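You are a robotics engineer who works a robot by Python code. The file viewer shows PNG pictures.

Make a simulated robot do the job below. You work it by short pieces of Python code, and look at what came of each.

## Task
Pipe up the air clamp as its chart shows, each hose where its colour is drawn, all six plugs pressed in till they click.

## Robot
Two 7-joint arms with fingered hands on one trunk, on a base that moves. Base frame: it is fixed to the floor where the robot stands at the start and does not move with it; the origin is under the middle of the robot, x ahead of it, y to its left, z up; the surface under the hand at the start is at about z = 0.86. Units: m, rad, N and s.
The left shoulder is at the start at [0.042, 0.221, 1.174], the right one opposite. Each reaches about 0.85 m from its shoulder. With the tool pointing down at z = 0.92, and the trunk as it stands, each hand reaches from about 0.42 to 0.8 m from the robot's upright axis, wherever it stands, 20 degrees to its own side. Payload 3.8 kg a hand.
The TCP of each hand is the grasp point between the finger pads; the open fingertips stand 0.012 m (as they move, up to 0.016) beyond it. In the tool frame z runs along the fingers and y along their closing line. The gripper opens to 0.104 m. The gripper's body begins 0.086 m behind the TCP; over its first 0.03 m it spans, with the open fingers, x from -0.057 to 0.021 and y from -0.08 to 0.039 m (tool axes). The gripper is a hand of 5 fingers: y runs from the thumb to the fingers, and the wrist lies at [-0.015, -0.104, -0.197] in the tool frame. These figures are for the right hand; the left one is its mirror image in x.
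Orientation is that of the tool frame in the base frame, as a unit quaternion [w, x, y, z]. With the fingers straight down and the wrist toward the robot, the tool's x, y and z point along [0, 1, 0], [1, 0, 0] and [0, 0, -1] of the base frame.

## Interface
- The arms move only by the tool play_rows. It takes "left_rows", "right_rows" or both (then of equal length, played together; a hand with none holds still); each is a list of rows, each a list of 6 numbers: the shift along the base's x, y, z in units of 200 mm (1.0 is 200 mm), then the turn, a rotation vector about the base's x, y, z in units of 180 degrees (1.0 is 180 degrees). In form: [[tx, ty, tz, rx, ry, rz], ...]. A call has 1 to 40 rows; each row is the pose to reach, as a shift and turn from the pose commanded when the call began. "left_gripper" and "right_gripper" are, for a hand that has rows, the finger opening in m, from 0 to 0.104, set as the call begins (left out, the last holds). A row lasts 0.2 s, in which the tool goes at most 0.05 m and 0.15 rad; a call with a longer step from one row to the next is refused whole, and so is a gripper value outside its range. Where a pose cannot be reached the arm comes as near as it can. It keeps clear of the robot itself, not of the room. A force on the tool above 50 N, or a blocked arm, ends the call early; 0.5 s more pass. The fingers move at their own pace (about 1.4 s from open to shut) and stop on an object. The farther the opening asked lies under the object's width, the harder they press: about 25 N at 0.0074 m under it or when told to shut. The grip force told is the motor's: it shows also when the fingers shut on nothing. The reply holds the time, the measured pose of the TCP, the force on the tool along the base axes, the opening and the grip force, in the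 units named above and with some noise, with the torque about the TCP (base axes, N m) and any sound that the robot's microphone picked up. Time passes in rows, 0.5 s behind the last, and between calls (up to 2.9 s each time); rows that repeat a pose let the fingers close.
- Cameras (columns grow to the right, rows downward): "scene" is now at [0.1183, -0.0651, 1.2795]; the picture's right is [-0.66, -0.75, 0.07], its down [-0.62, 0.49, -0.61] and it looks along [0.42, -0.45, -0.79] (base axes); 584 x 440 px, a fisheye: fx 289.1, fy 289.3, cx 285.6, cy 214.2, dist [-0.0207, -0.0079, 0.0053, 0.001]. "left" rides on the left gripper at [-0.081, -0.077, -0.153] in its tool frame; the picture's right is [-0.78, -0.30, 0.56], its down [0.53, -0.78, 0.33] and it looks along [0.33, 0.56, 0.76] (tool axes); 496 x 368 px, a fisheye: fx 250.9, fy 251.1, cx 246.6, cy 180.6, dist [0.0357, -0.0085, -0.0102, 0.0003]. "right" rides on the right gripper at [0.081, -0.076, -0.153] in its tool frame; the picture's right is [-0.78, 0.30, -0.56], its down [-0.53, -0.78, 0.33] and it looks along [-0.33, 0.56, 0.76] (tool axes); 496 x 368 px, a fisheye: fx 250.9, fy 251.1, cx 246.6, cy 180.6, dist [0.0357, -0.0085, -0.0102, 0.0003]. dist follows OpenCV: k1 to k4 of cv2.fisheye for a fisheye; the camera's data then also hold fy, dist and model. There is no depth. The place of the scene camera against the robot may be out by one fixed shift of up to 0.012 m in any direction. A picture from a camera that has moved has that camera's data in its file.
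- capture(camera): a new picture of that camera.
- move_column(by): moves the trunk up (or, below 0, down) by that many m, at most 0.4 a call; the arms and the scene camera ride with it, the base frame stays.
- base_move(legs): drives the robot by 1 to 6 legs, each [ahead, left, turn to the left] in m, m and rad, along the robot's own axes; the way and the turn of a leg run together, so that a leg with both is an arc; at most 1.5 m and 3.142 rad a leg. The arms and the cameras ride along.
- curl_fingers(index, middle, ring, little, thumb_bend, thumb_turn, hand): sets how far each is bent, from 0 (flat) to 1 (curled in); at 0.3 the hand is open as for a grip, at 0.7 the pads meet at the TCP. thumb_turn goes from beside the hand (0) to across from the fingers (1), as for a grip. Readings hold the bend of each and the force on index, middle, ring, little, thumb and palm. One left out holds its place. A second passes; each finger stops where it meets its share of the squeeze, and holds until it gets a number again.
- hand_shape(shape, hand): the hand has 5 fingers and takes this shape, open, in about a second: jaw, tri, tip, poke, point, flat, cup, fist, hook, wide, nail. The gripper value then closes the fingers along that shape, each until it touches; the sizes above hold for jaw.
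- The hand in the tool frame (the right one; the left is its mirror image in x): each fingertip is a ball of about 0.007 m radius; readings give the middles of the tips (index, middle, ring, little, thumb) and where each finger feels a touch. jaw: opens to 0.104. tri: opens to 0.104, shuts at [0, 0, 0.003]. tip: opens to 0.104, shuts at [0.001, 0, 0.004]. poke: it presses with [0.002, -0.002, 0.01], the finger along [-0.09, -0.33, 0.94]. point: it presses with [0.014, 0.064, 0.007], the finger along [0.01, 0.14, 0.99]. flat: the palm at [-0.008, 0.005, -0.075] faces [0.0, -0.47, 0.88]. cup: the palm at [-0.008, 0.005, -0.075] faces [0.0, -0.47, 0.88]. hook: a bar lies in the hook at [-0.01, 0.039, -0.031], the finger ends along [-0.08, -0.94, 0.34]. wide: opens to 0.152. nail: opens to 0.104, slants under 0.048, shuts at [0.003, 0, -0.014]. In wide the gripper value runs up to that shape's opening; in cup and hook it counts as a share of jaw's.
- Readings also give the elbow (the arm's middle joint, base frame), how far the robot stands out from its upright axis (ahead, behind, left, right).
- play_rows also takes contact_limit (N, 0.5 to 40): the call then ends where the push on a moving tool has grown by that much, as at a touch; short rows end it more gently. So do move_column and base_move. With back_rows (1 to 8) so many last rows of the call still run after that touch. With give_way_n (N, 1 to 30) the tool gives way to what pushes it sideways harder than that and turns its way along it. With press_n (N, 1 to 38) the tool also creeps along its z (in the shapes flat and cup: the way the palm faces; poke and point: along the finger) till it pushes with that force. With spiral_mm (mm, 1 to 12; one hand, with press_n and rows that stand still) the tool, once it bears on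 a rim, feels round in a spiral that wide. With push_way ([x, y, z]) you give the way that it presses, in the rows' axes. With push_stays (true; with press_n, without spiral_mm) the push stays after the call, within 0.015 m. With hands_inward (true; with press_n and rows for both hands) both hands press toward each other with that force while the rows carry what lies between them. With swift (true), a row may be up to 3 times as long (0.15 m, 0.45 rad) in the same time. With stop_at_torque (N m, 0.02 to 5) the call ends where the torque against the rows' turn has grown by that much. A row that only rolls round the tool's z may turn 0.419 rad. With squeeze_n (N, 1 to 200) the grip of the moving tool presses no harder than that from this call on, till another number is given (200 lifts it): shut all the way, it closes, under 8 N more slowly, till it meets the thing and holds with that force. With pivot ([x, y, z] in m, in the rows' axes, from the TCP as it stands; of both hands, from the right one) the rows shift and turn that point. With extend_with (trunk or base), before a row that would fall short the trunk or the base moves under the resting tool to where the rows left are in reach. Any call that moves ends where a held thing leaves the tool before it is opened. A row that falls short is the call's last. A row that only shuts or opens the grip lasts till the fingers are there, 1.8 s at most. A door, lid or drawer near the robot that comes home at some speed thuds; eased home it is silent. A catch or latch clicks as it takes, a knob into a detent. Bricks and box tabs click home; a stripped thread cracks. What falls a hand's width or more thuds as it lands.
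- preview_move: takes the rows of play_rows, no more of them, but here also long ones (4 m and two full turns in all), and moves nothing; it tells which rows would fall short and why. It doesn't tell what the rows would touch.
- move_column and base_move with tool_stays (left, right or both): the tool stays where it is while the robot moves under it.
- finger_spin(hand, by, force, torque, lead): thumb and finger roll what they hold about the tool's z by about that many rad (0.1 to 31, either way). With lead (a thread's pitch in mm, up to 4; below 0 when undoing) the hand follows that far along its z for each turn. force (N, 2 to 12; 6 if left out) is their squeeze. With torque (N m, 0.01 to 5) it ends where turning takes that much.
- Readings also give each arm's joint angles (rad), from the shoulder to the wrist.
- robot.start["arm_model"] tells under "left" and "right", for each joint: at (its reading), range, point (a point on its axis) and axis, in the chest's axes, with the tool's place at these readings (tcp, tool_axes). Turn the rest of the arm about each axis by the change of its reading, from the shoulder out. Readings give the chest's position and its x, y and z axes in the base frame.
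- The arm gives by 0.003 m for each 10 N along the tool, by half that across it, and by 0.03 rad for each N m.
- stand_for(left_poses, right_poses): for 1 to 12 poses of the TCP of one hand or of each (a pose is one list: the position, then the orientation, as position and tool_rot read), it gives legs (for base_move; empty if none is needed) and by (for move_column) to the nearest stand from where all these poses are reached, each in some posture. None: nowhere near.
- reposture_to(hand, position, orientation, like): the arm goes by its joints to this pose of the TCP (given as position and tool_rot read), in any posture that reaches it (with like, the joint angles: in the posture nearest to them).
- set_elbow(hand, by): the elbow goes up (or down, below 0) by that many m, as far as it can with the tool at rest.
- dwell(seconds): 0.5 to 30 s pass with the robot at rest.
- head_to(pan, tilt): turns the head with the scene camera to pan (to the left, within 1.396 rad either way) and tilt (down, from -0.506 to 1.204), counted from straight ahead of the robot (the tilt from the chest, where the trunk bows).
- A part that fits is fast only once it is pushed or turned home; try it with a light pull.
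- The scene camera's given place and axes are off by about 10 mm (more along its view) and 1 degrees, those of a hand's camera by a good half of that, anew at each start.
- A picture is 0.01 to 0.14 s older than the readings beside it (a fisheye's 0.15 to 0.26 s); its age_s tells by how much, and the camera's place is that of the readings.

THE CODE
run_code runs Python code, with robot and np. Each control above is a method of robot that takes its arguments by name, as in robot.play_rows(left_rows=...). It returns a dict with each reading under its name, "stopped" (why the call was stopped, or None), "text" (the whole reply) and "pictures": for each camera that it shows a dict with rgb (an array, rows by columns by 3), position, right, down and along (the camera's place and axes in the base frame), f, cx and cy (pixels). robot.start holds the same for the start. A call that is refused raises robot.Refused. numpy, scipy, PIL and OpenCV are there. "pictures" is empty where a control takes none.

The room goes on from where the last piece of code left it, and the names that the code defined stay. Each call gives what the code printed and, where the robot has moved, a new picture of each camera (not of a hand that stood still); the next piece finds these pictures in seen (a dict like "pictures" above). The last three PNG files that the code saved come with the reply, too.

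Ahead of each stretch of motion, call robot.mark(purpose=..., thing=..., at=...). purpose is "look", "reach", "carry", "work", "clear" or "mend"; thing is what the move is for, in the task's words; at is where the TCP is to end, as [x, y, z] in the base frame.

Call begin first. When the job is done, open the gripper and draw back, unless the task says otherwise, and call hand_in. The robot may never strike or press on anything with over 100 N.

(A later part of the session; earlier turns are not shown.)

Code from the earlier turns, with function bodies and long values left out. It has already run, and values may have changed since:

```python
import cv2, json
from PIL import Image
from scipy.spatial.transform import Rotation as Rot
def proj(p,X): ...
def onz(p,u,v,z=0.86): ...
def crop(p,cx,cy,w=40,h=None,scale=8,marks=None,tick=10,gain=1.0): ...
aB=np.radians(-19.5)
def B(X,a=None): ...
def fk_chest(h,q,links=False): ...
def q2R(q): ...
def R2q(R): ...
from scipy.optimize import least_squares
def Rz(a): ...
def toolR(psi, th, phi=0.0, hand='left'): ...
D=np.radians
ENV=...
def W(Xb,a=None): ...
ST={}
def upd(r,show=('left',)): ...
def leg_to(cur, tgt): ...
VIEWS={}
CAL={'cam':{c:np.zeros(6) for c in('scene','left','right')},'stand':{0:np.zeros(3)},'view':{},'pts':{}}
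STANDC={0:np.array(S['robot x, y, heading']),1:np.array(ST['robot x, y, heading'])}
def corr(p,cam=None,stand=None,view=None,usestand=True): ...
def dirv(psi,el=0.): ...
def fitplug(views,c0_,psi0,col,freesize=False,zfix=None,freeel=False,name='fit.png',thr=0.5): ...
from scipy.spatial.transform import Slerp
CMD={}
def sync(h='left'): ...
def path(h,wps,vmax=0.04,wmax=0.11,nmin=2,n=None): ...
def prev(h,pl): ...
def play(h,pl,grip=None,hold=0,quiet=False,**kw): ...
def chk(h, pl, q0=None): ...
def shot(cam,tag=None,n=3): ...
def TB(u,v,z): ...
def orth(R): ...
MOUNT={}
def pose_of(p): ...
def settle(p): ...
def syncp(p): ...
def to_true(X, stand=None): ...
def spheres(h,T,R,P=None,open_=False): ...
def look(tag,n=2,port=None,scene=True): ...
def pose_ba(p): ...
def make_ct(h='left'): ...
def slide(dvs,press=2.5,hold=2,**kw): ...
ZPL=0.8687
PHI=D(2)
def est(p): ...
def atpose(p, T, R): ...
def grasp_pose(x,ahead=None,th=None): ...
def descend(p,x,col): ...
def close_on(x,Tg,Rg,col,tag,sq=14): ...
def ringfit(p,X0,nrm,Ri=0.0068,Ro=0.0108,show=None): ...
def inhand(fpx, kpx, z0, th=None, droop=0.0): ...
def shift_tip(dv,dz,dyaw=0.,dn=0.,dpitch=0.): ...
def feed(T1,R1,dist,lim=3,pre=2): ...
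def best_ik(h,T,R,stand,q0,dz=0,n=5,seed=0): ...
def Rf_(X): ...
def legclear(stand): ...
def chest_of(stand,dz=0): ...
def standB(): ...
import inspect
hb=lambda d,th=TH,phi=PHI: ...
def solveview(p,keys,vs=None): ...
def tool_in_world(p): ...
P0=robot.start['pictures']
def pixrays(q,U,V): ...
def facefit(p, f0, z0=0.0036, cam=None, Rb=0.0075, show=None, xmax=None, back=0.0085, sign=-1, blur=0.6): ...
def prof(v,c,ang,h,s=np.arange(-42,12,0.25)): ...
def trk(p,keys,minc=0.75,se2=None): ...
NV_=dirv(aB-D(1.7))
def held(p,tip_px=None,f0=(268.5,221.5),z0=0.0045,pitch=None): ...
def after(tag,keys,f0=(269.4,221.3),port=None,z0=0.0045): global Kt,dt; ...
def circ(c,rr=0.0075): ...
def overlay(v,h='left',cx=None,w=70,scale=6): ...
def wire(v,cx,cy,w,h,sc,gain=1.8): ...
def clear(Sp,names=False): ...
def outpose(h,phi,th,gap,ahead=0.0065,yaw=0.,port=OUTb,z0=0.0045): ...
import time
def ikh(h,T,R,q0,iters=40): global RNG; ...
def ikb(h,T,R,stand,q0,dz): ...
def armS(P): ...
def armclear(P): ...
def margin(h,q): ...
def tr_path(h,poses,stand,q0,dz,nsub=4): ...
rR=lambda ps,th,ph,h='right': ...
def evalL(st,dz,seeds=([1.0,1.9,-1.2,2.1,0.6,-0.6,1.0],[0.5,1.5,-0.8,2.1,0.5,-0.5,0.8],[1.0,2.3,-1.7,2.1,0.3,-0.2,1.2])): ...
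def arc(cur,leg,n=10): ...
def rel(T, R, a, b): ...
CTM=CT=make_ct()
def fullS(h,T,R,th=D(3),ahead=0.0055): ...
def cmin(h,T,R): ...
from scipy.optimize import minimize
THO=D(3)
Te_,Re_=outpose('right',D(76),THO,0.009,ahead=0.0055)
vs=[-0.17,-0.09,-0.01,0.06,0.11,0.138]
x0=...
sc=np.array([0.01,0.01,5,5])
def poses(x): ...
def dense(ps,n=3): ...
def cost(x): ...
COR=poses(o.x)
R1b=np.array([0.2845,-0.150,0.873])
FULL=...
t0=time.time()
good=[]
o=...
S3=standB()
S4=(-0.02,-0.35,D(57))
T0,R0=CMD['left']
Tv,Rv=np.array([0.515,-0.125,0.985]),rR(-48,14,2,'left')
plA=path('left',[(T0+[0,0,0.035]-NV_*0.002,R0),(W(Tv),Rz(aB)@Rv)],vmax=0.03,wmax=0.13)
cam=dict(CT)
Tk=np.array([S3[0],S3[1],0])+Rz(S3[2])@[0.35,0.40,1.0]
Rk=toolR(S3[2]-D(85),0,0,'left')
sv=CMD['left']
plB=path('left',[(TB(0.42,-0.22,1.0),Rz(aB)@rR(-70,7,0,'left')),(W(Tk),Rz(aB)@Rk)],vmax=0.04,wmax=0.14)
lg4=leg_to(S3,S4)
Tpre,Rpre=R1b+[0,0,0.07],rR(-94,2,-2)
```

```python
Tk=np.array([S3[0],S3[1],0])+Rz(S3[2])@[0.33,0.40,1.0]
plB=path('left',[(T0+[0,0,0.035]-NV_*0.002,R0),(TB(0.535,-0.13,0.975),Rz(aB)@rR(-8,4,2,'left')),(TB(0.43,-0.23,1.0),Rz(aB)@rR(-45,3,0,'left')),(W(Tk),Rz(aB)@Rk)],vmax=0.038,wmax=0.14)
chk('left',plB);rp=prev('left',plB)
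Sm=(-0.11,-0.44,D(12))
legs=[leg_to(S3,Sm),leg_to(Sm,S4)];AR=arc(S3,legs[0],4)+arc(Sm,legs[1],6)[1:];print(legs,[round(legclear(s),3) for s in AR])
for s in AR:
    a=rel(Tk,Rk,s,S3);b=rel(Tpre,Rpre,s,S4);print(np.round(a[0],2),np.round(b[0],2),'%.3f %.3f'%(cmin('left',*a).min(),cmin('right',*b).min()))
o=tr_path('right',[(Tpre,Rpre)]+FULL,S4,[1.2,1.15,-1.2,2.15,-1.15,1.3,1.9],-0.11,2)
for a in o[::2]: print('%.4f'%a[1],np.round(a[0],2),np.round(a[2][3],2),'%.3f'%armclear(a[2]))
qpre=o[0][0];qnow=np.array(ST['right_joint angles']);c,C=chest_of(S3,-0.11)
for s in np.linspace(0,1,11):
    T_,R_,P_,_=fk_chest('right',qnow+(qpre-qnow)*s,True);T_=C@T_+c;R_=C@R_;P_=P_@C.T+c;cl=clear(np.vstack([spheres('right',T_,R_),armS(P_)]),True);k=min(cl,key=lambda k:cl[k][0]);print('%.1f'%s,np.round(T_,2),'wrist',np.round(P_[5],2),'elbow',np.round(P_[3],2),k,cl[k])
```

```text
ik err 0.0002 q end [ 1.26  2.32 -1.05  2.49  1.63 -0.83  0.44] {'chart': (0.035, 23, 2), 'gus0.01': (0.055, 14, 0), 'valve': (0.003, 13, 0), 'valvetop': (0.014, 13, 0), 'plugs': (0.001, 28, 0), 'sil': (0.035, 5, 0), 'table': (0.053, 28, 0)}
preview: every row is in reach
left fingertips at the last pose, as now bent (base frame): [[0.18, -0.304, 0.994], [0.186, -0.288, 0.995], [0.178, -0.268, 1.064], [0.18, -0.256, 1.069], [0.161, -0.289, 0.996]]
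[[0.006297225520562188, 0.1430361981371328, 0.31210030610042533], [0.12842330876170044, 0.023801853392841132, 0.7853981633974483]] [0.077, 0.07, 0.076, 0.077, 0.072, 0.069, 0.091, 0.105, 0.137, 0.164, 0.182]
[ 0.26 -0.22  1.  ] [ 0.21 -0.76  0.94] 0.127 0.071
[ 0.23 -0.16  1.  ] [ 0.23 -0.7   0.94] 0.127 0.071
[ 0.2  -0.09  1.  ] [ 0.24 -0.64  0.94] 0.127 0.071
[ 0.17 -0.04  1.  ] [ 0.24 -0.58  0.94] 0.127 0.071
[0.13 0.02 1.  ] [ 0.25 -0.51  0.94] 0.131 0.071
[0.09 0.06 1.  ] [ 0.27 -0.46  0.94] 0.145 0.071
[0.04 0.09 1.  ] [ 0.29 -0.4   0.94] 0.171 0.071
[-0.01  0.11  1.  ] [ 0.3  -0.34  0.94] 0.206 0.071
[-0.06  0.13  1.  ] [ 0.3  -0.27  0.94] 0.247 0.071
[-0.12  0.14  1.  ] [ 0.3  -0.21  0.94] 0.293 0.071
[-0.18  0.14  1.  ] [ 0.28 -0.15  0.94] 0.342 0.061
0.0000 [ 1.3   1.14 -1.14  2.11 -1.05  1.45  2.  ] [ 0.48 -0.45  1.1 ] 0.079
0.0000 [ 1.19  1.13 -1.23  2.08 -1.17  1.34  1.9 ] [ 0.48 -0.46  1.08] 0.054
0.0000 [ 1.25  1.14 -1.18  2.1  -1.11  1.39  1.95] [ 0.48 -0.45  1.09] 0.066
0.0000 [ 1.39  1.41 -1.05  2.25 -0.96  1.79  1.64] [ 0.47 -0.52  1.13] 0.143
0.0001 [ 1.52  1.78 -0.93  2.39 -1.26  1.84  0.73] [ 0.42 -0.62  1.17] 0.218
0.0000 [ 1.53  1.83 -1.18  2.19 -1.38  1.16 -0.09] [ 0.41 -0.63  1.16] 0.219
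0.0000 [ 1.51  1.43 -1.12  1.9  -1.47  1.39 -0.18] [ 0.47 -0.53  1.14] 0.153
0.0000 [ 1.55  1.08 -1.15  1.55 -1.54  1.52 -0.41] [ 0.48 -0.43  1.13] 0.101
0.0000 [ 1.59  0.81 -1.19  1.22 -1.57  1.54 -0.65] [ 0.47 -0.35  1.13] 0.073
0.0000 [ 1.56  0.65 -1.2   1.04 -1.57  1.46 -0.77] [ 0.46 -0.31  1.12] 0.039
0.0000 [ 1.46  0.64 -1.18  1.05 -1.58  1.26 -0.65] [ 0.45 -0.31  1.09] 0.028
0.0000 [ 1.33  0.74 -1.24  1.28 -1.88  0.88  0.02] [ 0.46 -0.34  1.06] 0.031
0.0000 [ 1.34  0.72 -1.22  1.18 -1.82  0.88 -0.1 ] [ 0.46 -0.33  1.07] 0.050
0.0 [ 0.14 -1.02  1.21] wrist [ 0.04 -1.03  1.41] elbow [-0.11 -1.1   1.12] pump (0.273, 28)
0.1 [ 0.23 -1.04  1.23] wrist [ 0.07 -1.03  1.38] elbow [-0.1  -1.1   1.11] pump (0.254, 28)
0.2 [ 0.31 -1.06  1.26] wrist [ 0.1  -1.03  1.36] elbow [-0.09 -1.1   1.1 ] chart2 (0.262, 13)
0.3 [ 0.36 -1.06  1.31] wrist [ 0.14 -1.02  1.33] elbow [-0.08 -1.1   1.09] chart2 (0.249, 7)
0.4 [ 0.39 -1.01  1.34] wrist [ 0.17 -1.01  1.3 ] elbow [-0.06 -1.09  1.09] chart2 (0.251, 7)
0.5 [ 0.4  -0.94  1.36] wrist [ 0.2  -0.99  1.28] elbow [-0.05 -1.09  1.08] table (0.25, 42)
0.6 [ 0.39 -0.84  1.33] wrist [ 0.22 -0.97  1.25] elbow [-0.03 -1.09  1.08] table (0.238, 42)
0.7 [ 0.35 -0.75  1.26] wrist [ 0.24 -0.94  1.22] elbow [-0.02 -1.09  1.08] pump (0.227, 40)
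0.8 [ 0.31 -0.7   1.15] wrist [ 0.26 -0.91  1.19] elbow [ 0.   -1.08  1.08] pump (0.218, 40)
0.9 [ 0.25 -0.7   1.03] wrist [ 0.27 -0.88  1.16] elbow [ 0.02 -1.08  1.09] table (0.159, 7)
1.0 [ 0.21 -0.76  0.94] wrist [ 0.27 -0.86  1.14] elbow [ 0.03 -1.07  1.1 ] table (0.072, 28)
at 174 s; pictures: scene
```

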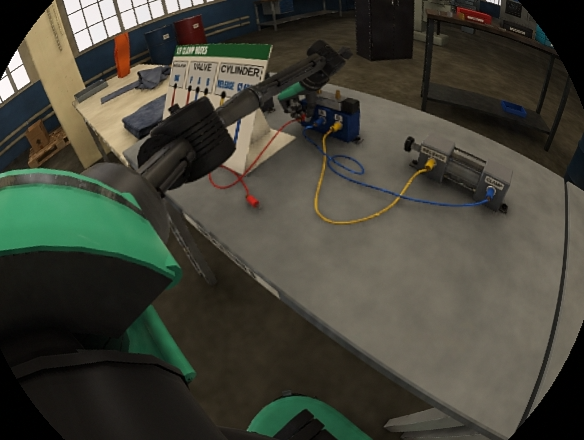

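```python
Tk=np.array([S3[0],S3[1],0])+Rz(S3[2])@[0.36,0.41,1.0]
plB=path('left',[(T0+[0,0,0.035]-NV_*0.002,R0),(TB(0.535,-0.13,0.975),Rz(aB)@rR(-8,4,2,'left')),(TB(0.43,-0.23,1.0),Rz(aB)@rR(-45,3,0,'left')),(W(Tk),Rz(aB)@Rk)],vmax=0.038,wmax=0.14)
chk('left',plB)
robot.mark(purpose='clear',thing='red hose plug in P',at=[float(v) for v in W(Tk)])
r=play('left',[(T0+NV_*0.002,R0),(T0+NV_*0.002,R0)]+plB,grip=0.026,hold=1)
p,T,R=look('V86',4);V86=p
Image.fromarray(crop(p,248,184,248,184,2.4,marks=[tuple(proj(corr(p),CAL['pts'][k])) for k in ['A','B','P','foot','r1']],tick=50,gain=1.3)).save('c.png')
ps=shot('scene','V86',4);Image.fromarray(crop(ps,290,150,100,75,6,gain=1.4,tick=20)).save('b.png')
```

```text
ik err 0.0001 q end [ 1.2   2.19 -1.    2.39  1.59 -0.85  0.47] {'chart': (0.035, 23, 2), 'gus0.01': (0.055, 14, 0), 'valve': (0.003, 13, 0), 'valvetop': (0.014, 13, 0), 'plugs': (0.001, 28, 0), 'sil': (0.035, 5, 0), 'table': (0.053, 28, 0)}
t=177.3 stopped=None
left pos [ 0.2055 -0.2959  0.9974] bench [ 0.2925 -0.2103  0.9974] F [0.2, -0.1, 0.4] Fb [ 0.2 -0.   0.4] T [0.0, 0.01, -0.03] open 0.0252 grip 0.0 ff [0.0, 0.0, 0.0, 0.1, 0.0, 0.0]
   q [1.216, 2.183, -1.018, 2.384, 1.585, -0.855, 0.461] elbow_b [-0.125 -0.103  1.224]
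{"left joints allow a turn about the tool's z of": [2.269, -1.222], 'stops so far': 1}
   n=18 err_b [ 0.001   0.0013 -0.0026] rot [ 0.002 -0.001 -0.01 ]
at 177 s; pictures: scene, left, c.png, b.png
```

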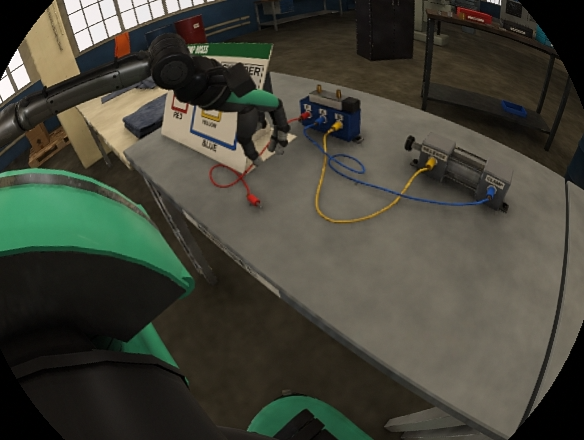

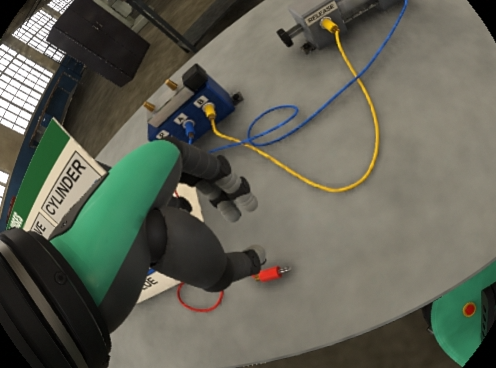

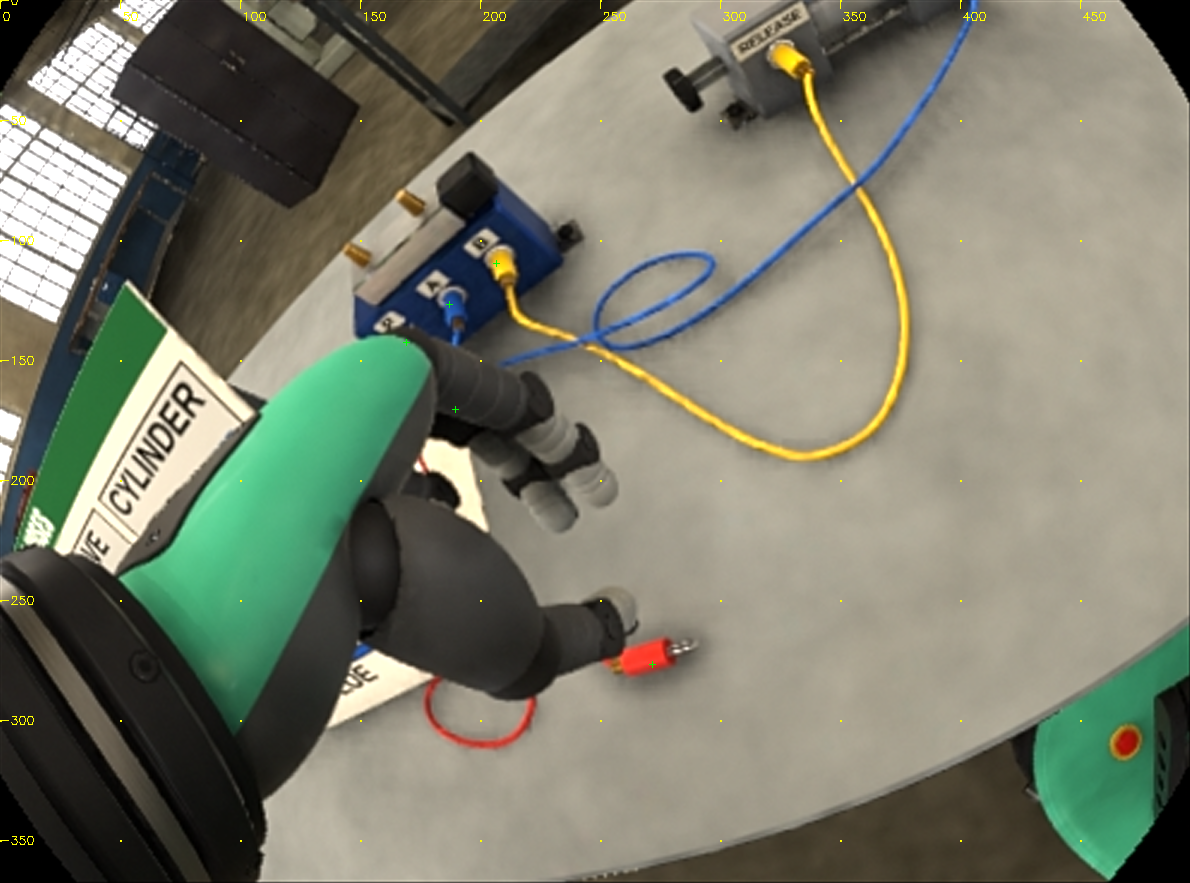

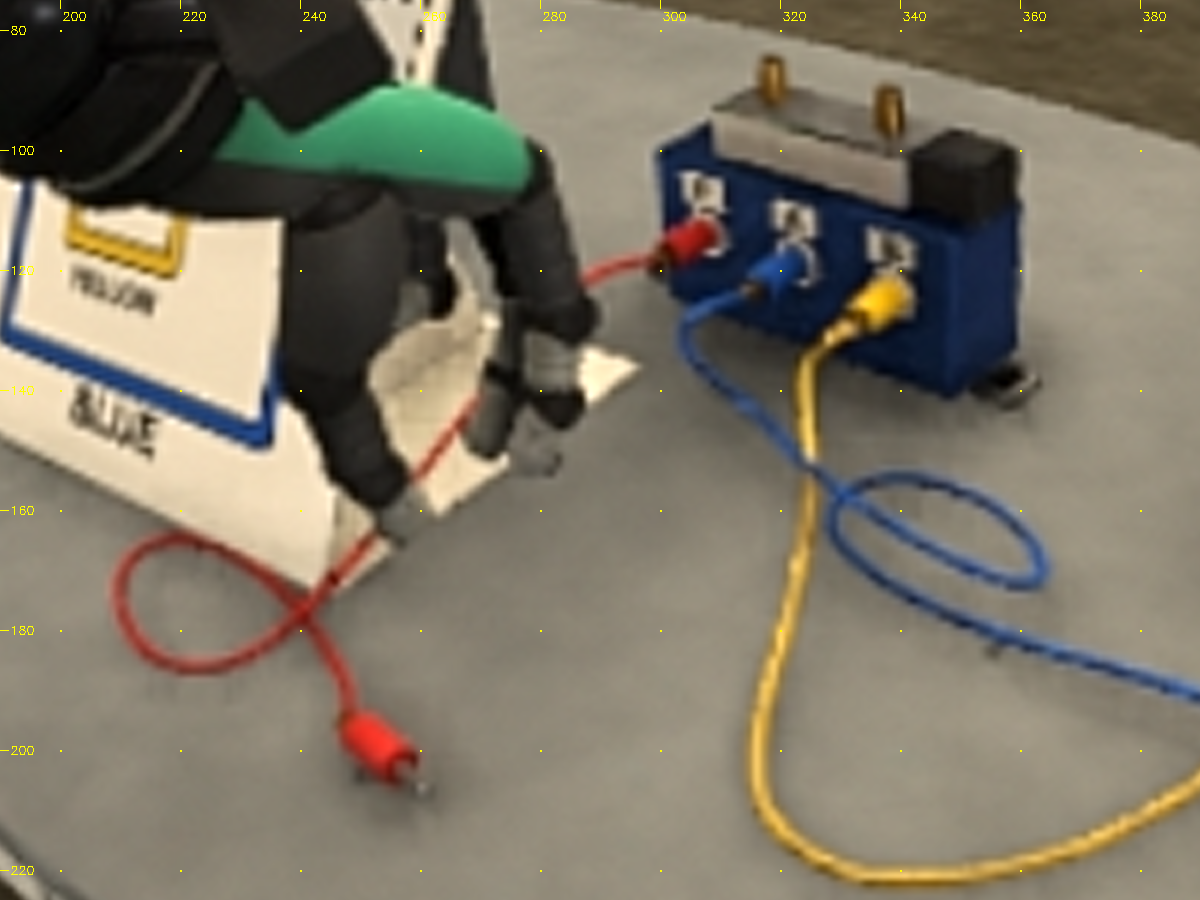

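```python
xr1=fitplug([V86],CAL['pts']['r1'],aB+D(-94),'r',zfix=ZPL,name='a.png')
R1b=np.r_[B(xr1[:3])[:2]+[0,0.0055],0.873];psi1=np.degrees(xr1[3]-aB)
Tpre,Rpre=R1b+[0,0,0.07],rR(psi1,2,-2)
Tq,Rq=rel(Tpre,Rpre,S3,S4)
robot.mark(purpose='reach',thing='red hose plug (second end)',at=[float(v) for v in W(R1b)])
r=robot.hand_shape(shape='tri',hand='right');upd(r,('right',))
try:
    r=robot.reposture_to(hand='right',position=[float(v) for v in W(Tq)],orientation=[float(v) for v in R2q(Rz(aB)@Rq)],like=[float(v) for v in qpre]);upd(r,('right',));sync('right')
except robot.Refused as e: print('refused',e)
```

```text
plug [ 0.2211 -0.2403  0.8686] bench [ 0.2886 -0.1527  0.8686] psi_b -100.4 el 0.0 L 0.0250 r 0.0077 cost 3.5
t=178.2 stopped=None
right pos [-0.2047 -1.0146  1.2061] bench [ 0.1457 -1.0247  1.2061] F [0.6, -0.1, 0.7] Fb [0.6 0.1 0.7] T [-0.02, -0.01, 0.0] open 0.1021 grip 0.0 ff [0.0, 0.1, 0.1, 0.0, 0.0, 0.1]
   q [-0.065, 1.405, 1.311, 2.08, 1.702, -2.019, 0.389] elbow_b [-0.107 -1.096  1.12 ]
{'stops so far': 1}
t=184.8 stopped=None
right pos [-0.0543 -0.7911  0.9426] bench [ 0.2129 -0.7638  0.9426] F [0.5, 0.2, 0.1] Fb [0.4 0.4 0.1] T [-0.01, 0.0, -0.02] open 0.1021 grip 0.0 ff [0.0, 0.1, 0.0, 0.1, 0.1, 0.1]
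   q [1.251, 1.187, -1.084, 2.143, -1.075, 1.393, 2.075] elbow_b [ 0.017 -1.081  1.096]
{'stops so far': 1}
at 185 s; pictures: scene, right, a.png
```

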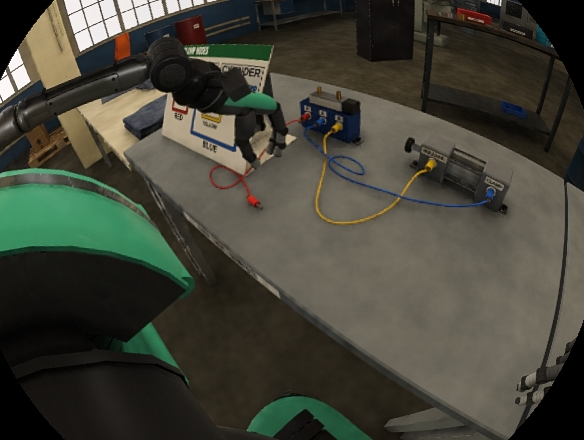

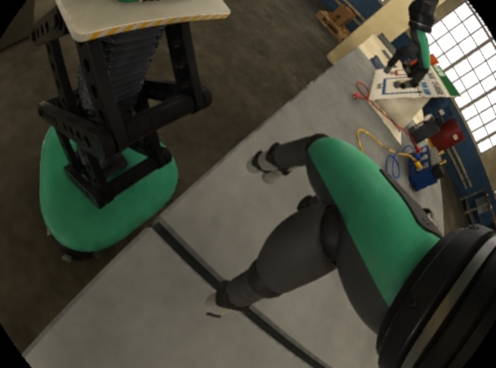

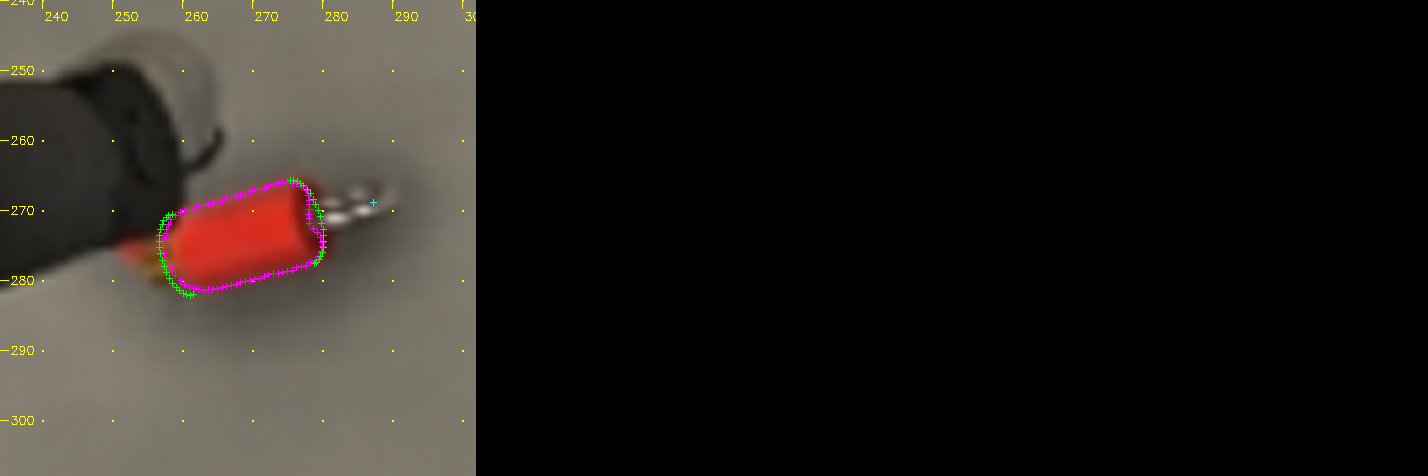

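```python
pr=shot('right','V87',4);settle(pr);V87=pr
Image.fromarray(crop(pr,140,70,125,72,5,gain=1.6,tick=10)).save('a.png')
q=corr(pr,usestand=False);xyh=np.array(ST['robot x, y, heading'])
def torob(X): return Rz(-xyh[2])@(X-[xyh[0],xyh[1],0])
print(torob(q['position']))
for z in (0.80,0.84,0.88,0.92,0.96,1.0):
    print(z,np.round(torob(onz(q,76,41,z)),3),np.round(torob(onz(q,230,18,z)),3))
print(torob(np.array(ST['chest position'])),ST['stands out'])
```

```text
[ 0.3027 -0.2501  1.0973]
0.8 [-0.037 -0.089  0.8  ] [-0.031  0.326  0.8  ]
0.84 [ 0.009 -0.11   0.84 ] [0.014 0.249 0.84 ]
0.88 [ 0.055 -0.132  0.88 ] [0.059 0.171 0.88 ]
0.92 [ 0.1   -0.154  0.92 ] [0.104 0.094 0.92 ]
0.96 [ 0.146 -0.176  0.96 ] [0.149 0.016 0.96 ]
1.0 [ 0.192 -0.197  1.   ] [ 0.194 -0.061  1.   ]
[0.0125 0.0008 1.1475] [0.461, 0.388, 0.544, 0.555]
at 185 s; pictures: a.png
```

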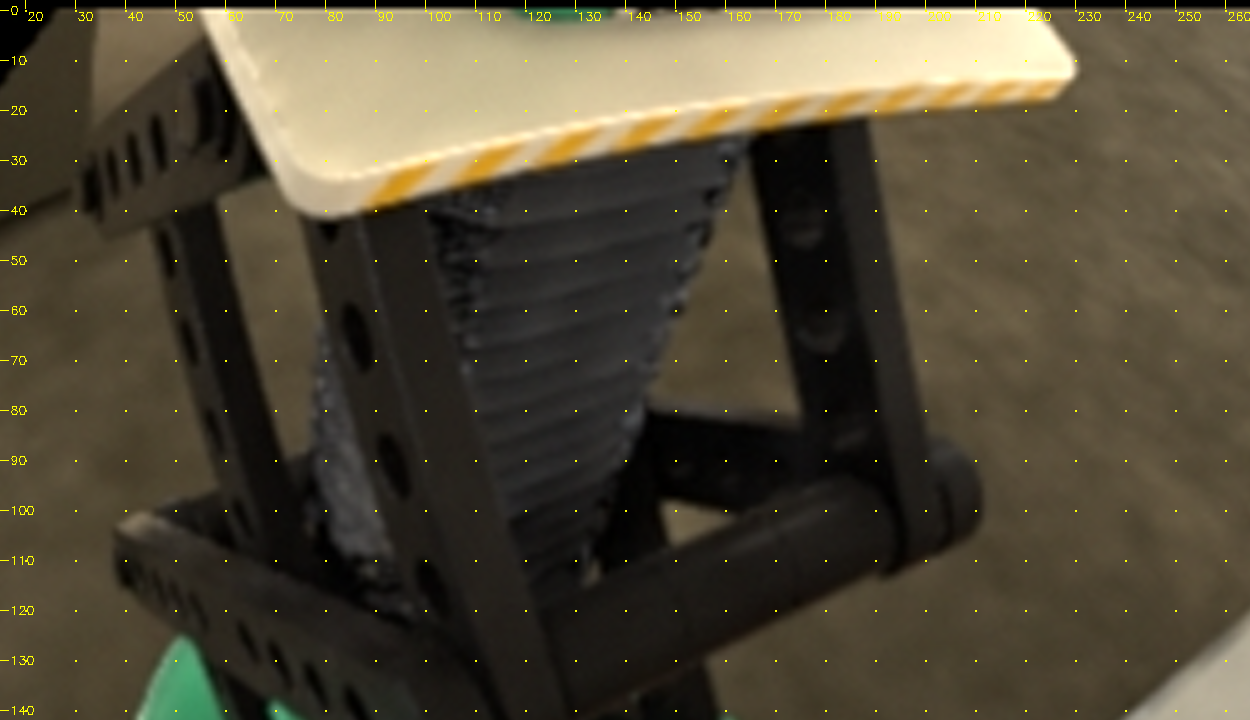

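```python
S3=standB();legs=[leg_to(S3,Sm),leg_to(Sm,S4)]
r=robot.base_move(legs=legs);upd(r,('right',));print(r['robot x, y, heading'],np.round(standB(),4),np.degrees(standB()[2]))
STAND=4;STANDC[4]=np.array(r['robot x, y, heading']);CAL['stand'][4]=CAL['stand'][3].copy()
r=robot.head_to(pan=-0.5,tilt=0.62);upd(r,('right','left'));sync('left');sync('right')
pr=shot('right','V88',4);settle(pr);V88=pr;ps=shot('scene','V88',4);plf=shot('left','V88',3);settle(plf)
Image.fromarray(crop(pr,248,184,248,184,2.4,marks=[tuple(proj(corr(pr),xr1[:3]))],tick=50,gain=1.3)).save('c.png')
Image.fromarray(crop(ps,292,220,292,220,2.1,marks=[tuple(proj(corr(ps),CAL['pts'][k])) for k in CAL['pts']],tick=50,gain=1.3)).save('b.png')
```

```text
t=188.5 stopped=None
right pos [ 0.2215 -0.2377  0.9426] bench [ 0.2881 -0.1501  0.9426] F [-0.4, 0.4, -0.1] Fb [-0.5  0.2 -0.1] T [0.03, -0.03, 0.01] open 0.1021 grip 0.0 ff [0.0, 0.1, 0.1, 0.0, 0.0, 0.0]
   q [1.251, 1.187, -1.084, 2.143, -1.075, 1.393, 2.075] elbow_b [ 0.483 -0.466  1.098]
{'stops so far': 1}
[-0.1334, -0.3273, 0.658] [-0.0165 -0.3531  0.9983] 57.20062291960817
t=190.4 stopped=None
right pos [ 0.2216 -0.2374  0.9424] bench [ 0.2881 -0.1498  0.9424] F [0.4, -0.2, -0.5] Fb [ 0.4 -0.1 -0.5] T [0.02, 0.0, -0.02] open 0.1021 grip 0.2 ff [0.0, 0.0, 0.0, 0.1, 0.0, 0.0]
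   q [1.251, 1.187, -1.084, 2.143, -1.075, 1.391, 2.075] elbow_b [ 0.483 -0.466  1.098]
left pos [-0.1032  0.2186  0.9972] bench [-0.1703  0.1716  0.9972] F [-0.5, -0.5, -0.3] Fb [-0.3 -0.6 -0.3] T [0.03, 0.01, -0.03] open 0.0252 grip 0.0 ff [0.0, 0.0, 0.0, 0.0, 0.0, 0.1]
   q [1.21, 2.178, -1.025, 2.382, 1.573, -0.852, 0.468] elbow_b [-0.453 -0.151  1.225]
{'stops so far': 1}
at 190 s; pictures: scene, right, left, c.png, b.png
```

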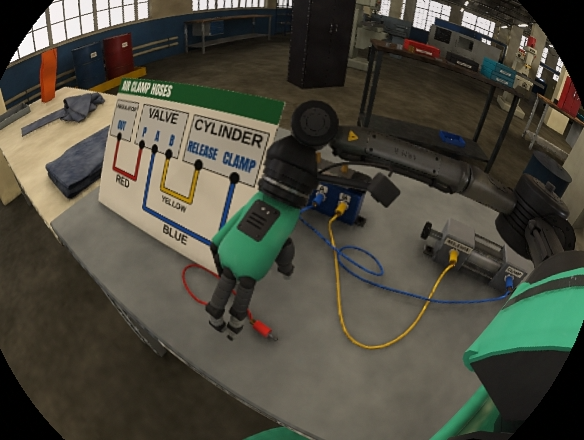

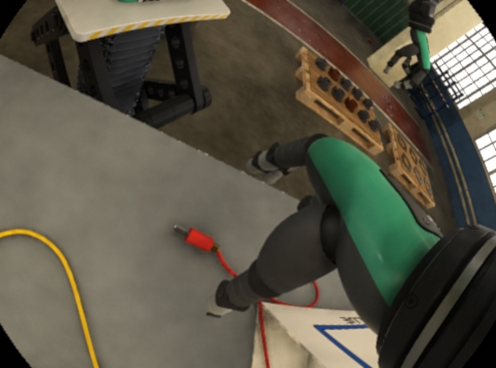

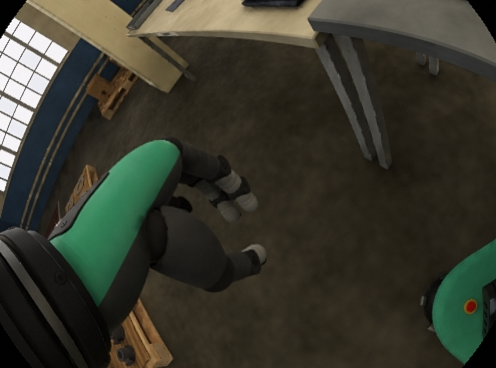

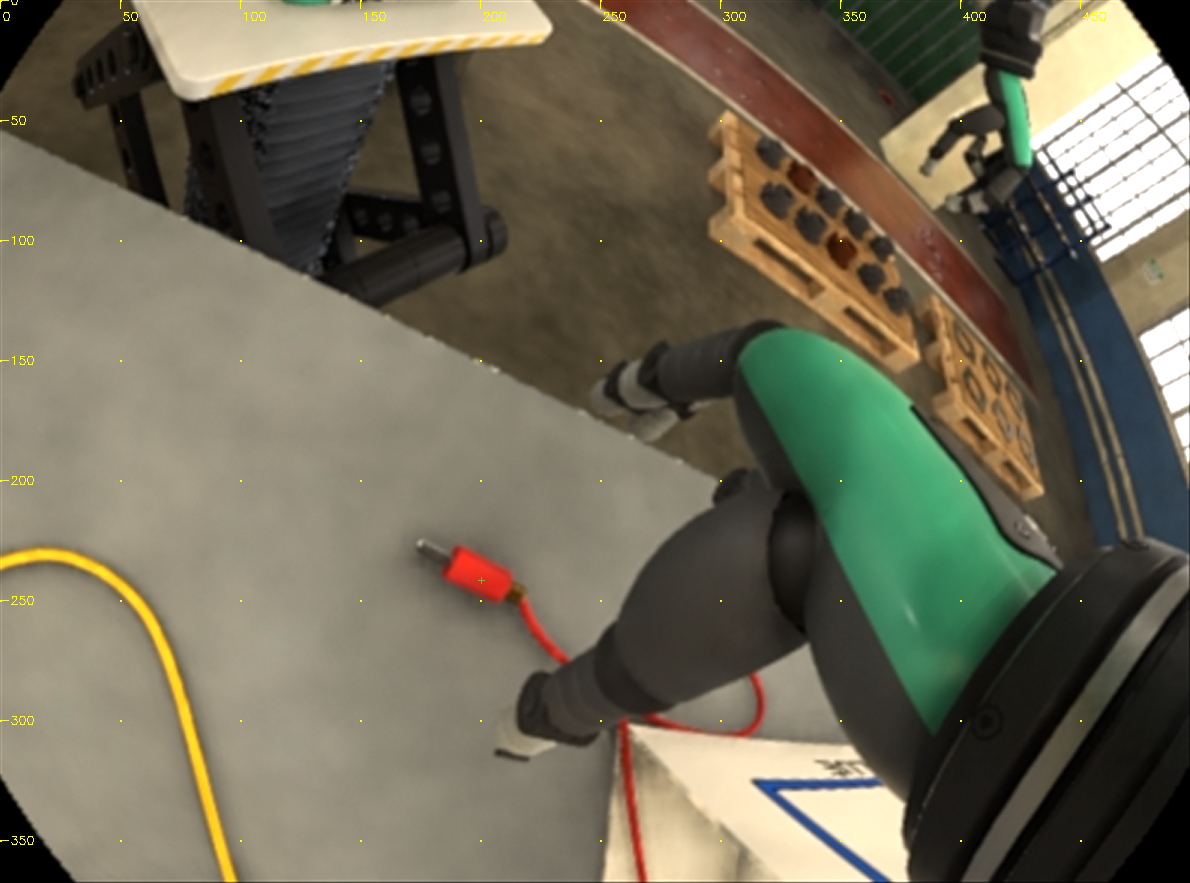

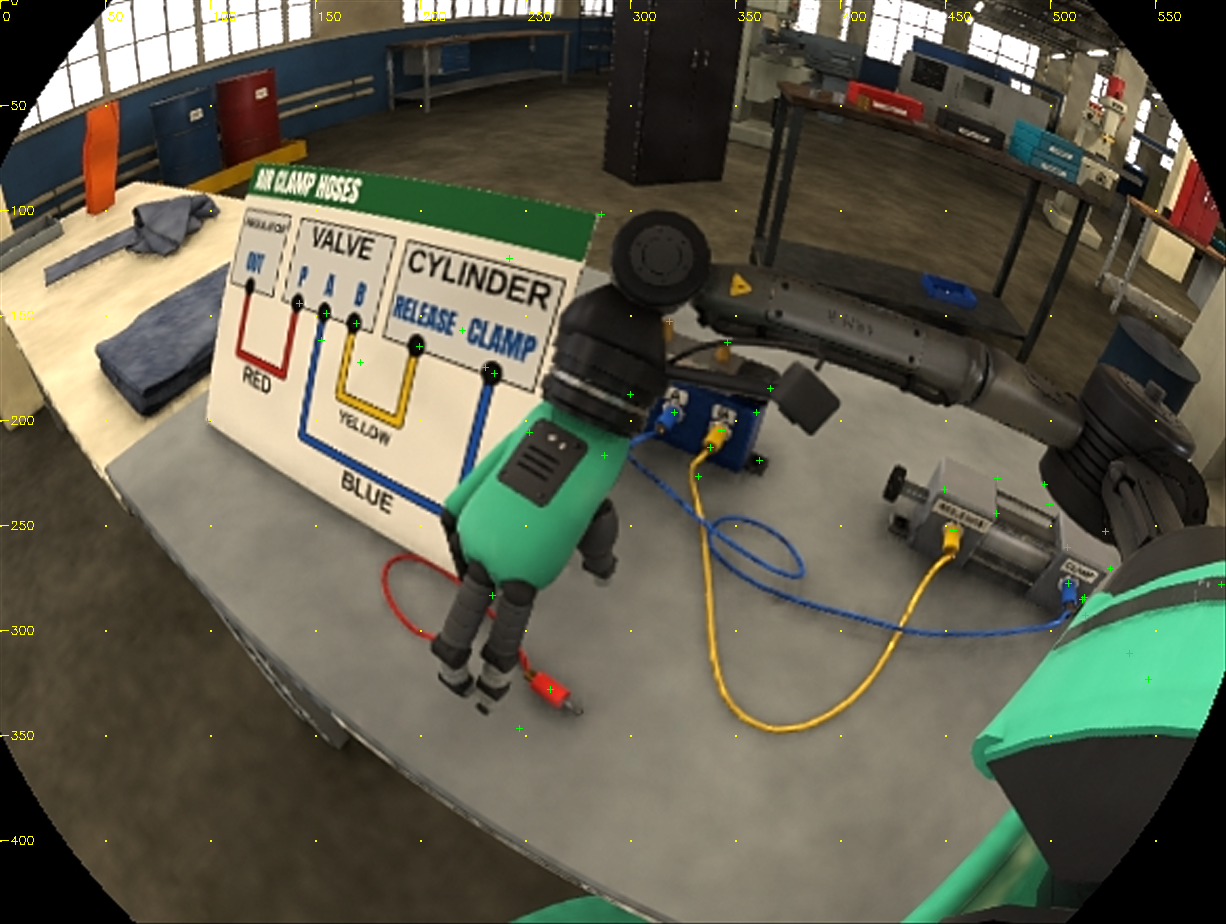

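```python
def est2(p):
    h=p['cam'];T,R=pose_of(p);return (T+np.array(ST[h+'_position']))/2,orth(R+q2R(ST[h+'_tool_rot']))
def lookR(tag,n=3):
    p=shot('right',tag,n);settle(p);T,R=pose_of(p);return p,T,R
THR=D(2.8);AHR=0.0058
def graspR(x):
    sd=CAL['stand'][STAND];psi=x[3]-sd[2];R=toolR(psi,THR,-PHI,'right');T=to_true(x[:3])-AHR*dirv(psi)+0.0005*R[:,1];T[2]=0.873;return T,R
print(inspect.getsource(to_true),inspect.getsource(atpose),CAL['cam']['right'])
xs=fitplug([ps],xr1[:3],xr1[3],'r',zfix=ZPL,name=None)
x=fitplug([V88],xr1[:3],xr1[3],'r',zfix=ZPL,name='a.png')
xm=(x+xr1)/2;Tg,Rg=graspR(xm);CMD['right']=est2(V88)
pl=path('right',[(Tg+[0,0,0.024],Rg)],vmax=0.01);print(len(pl))
r=play('right',pl,grip=0.026,hold=1)
p,T,R=lookR('V89',4);V89=p
Lm_=np.asarray(VIEWS['V88left']['rgb']);Mi=cv2.warpAffine(Lm_,np.array([[-1,0,2*246.6],[0,1,0]],float),(496,368),flags=cv2.INTER_CUBIC)
a=crop(dict(rgb=Mi),350,245,146,122,4.2,gain=1.7,tick=20);b=crop(p,350,245,146,122,4.2,gain=1.7,tick=20)
Image.fromarray(a).save('b.png');Image.fromarray(b).save('c.png');print(r['right_fingertips'],VIEWS['V88left']['st']['left_fingertips'],r['right_bend'],ST['left_bend'])
```

```text
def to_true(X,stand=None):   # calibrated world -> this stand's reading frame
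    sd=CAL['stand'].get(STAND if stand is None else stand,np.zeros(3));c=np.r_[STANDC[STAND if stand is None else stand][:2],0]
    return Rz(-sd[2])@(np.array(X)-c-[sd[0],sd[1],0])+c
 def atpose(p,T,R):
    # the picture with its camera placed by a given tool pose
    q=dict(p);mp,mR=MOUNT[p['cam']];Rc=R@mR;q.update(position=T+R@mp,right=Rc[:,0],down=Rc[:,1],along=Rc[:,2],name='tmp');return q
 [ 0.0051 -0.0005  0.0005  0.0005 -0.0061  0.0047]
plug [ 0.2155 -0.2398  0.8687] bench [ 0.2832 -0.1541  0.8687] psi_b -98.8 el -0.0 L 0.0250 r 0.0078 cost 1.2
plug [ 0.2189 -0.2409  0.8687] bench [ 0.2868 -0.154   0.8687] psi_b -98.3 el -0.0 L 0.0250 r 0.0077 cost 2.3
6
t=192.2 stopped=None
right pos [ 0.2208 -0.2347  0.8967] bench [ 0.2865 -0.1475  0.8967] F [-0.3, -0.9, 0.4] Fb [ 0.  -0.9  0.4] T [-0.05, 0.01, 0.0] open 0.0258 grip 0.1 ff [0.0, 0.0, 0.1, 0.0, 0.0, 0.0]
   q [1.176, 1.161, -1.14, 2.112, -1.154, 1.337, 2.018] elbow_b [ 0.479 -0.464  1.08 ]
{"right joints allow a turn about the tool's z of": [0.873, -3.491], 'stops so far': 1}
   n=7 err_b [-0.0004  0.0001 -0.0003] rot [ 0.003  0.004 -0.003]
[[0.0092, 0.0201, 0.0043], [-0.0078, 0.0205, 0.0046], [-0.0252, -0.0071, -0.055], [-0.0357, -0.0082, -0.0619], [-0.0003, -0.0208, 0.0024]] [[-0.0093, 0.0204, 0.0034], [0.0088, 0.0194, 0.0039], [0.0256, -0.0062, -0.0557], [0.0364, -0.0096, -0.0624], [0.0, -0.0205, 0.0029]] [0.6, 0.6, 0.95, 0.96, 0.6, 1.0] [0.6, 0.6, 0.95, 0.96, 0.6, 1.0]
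at 192 s; pictures: scene, right, a.png, b.png, c.png
```

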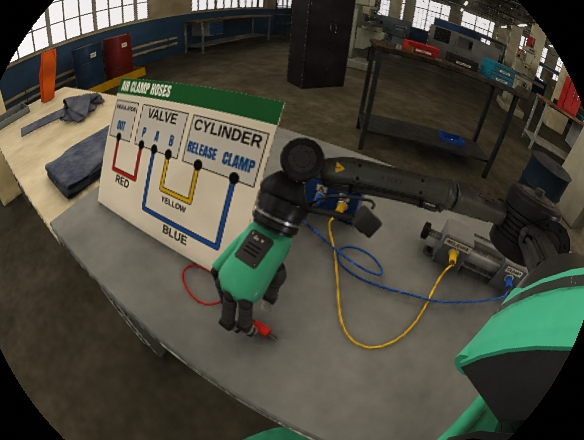

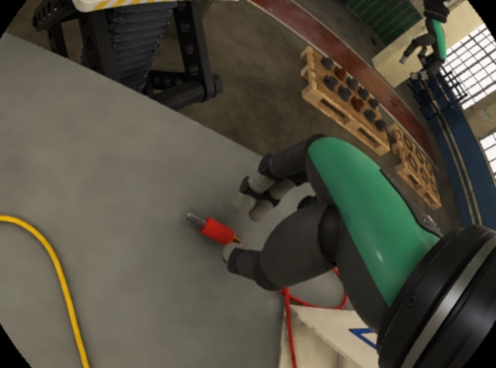

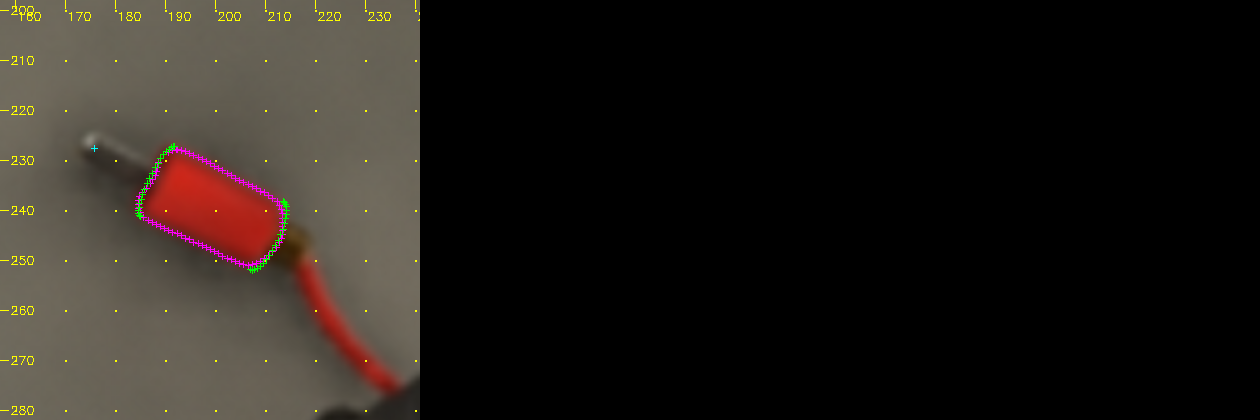

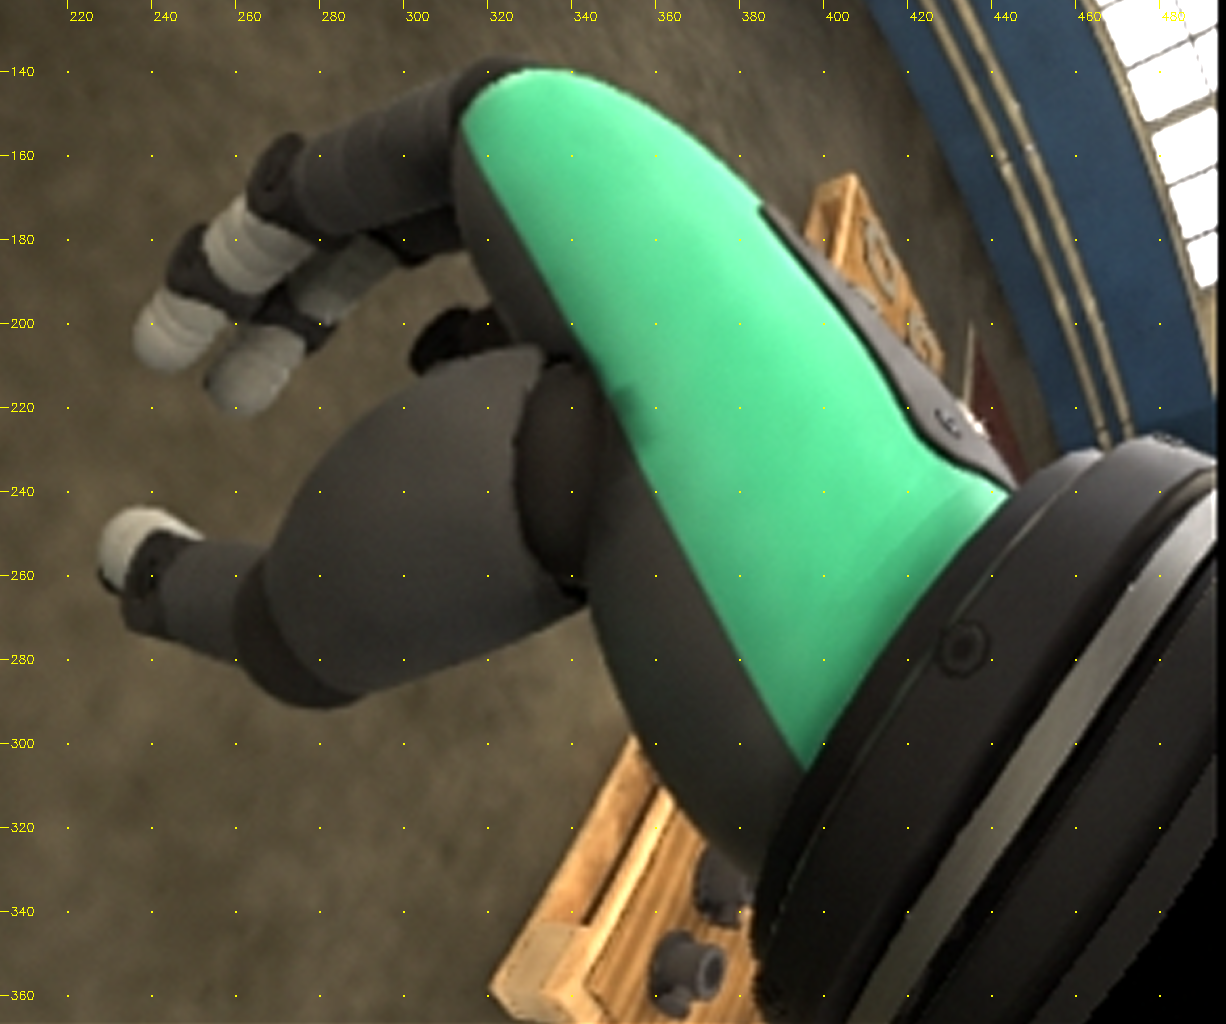

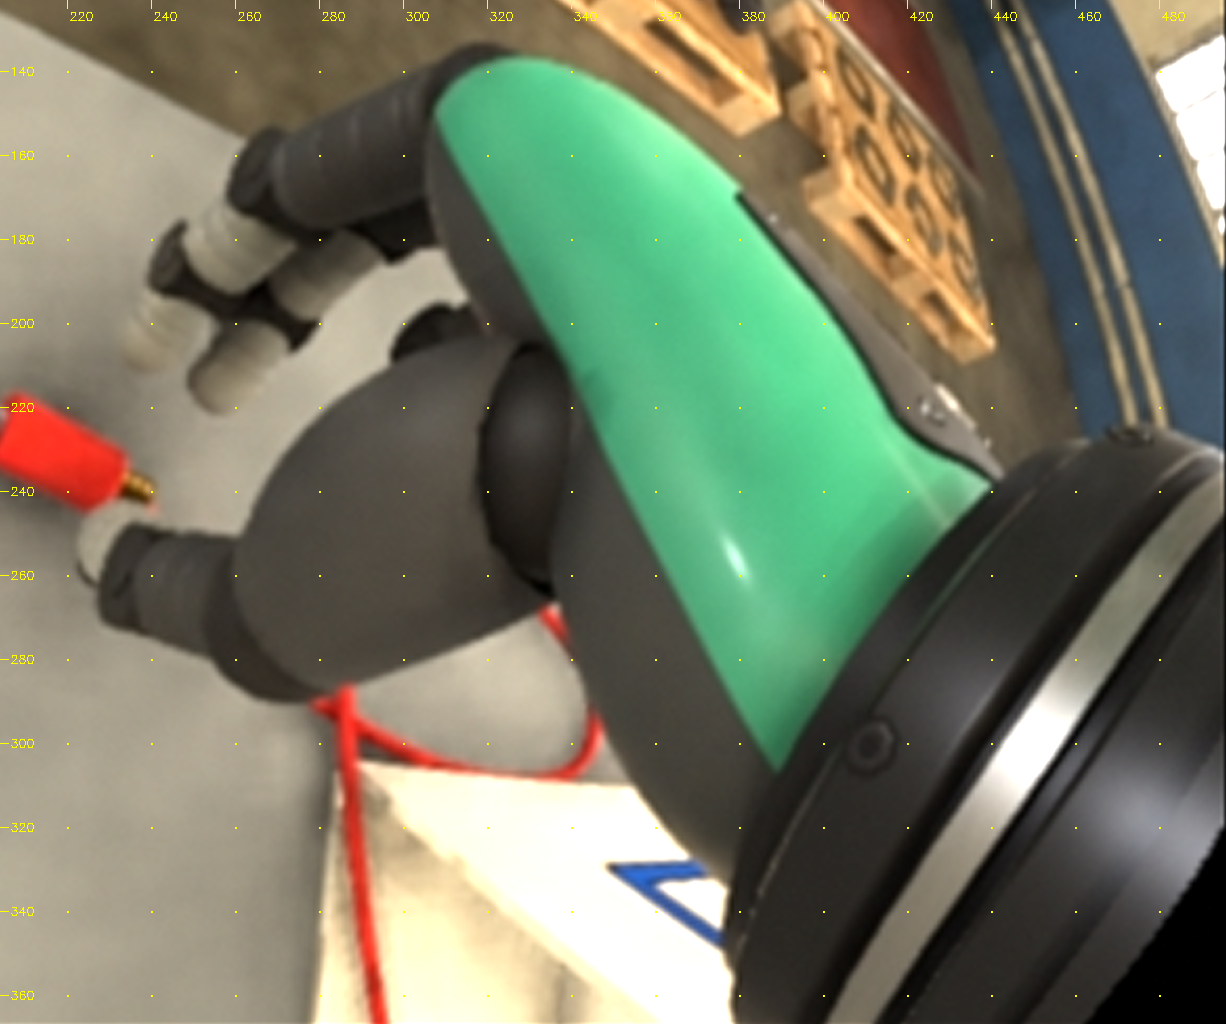

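```python
PR=[((463,124),(436,108),0.140),((760,205),(737,192),0.125),((948,423),(934,411),0.115),((806,769),(779,770),0.070),((1009,492),(993,482),0.098),((588,602),(556,598),0.088),((325,708),(295,702),0.125),((150,575),(125,577),0.160),((272,182),(252,177),0.168),((190,265),(172,266),0.183),((172,335),(158,337),0.192),((246,380),(222,378),0.202),((140,545),(114,541),0.180),((412,358),(391,352),0.150)]
px=lambda a:np.array([a[0]/4.2+204,a[1]/4.2+123])
CTL=make_ct()
XL=[];UR=[]
for a,b,dist in PR:
    u=px(a);dr=pixrays(CTL,np.array(2*246.6-u[0]),np.array(u[1]));X=CTL['position']+dr*dist;XL.append(X*[-1,1,1]);UR.append(px(b))
XL=np.array(XL);UR=np.array(UR);print(np.round(XL,3))
def ctr(e):
    mp,mR=MOUNT['right'];R=mR@Rot.from_rotvec(e[3:]).as_matrix();q=dict(P0['right']);q.update(position=mp+mR@e[:3],right=R[:,0],down=R[:,1],along=R[:,2],cam='right');return q
o=least_squares(lambda e:((proj(ctr(e),XL)-UR)/0.6).ravel(),np.zeros(6),x_scale=0.001,loss='soft_l1')
eR=o.x;print('mirror estimate',eR,'+-',np.sqrt(np.diag(np.linalg.inv(o.jac.T@o.jac))),'BA so far',CAL['cam']['right']);print(np.round(proj(ctr(eR),XL)-UR,1).T)
print(ctr(eR)['position'],ctr(CAL['cam']['right'])['position'],CTL['position'])
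```

```text
[[ 0.018  0.022 -0.078]
 [-0.001  0.006 -0.11 ]
 [-0.013 -0.02  -0.125]
 [ 0.022 -0.06  -0.126]
 [-0.002 -0.033 -0.134]
 [ 0.018 -0.045 -0.104]
 [ 0.005 -0.05  -0.061]
 [ 0.01  -0.031 -0.02 ]
 [ 0.021  0.029 -0.038]
 [ 0.018  0.023 -0.014]
 [ 0.011  0.017 -0.002]
 [-0.007  0.018 -0.   ]
 [ 0.004 -0.022 -0.002]
 [ 0.001  0.002 -0.056]]
mirror estimate [ 0.0026 -0.0015  0.0015 -0.0034  0.0014  0.0128] +- [0.0004 0.0005 0.0003 0.0031 0.0034 0.0042] BA so far [ 0.0051 -0.0005  0.0005  0.0005 -0.0061  0.0047]
[[ 0.3  0.4 -0.2 -0.4  0.5 -0.   0.4  0.1 -0.9 -1.  -1.7  1.1  0.9 -0.5]
 [ 1.4 -0.   0.4 -0.2 -0.1 -0.3  1.4 -0.6 -0.1 -1.  -1.   0.1  0.9  0.2]]
[ 0.08   -0.0735 -0.1546] [ 0.0779 -0.0741 -0.1564] [-0.0842 -0.0742 -0.1545]
at 192 s; pictures: none, as the robot has not moved
```

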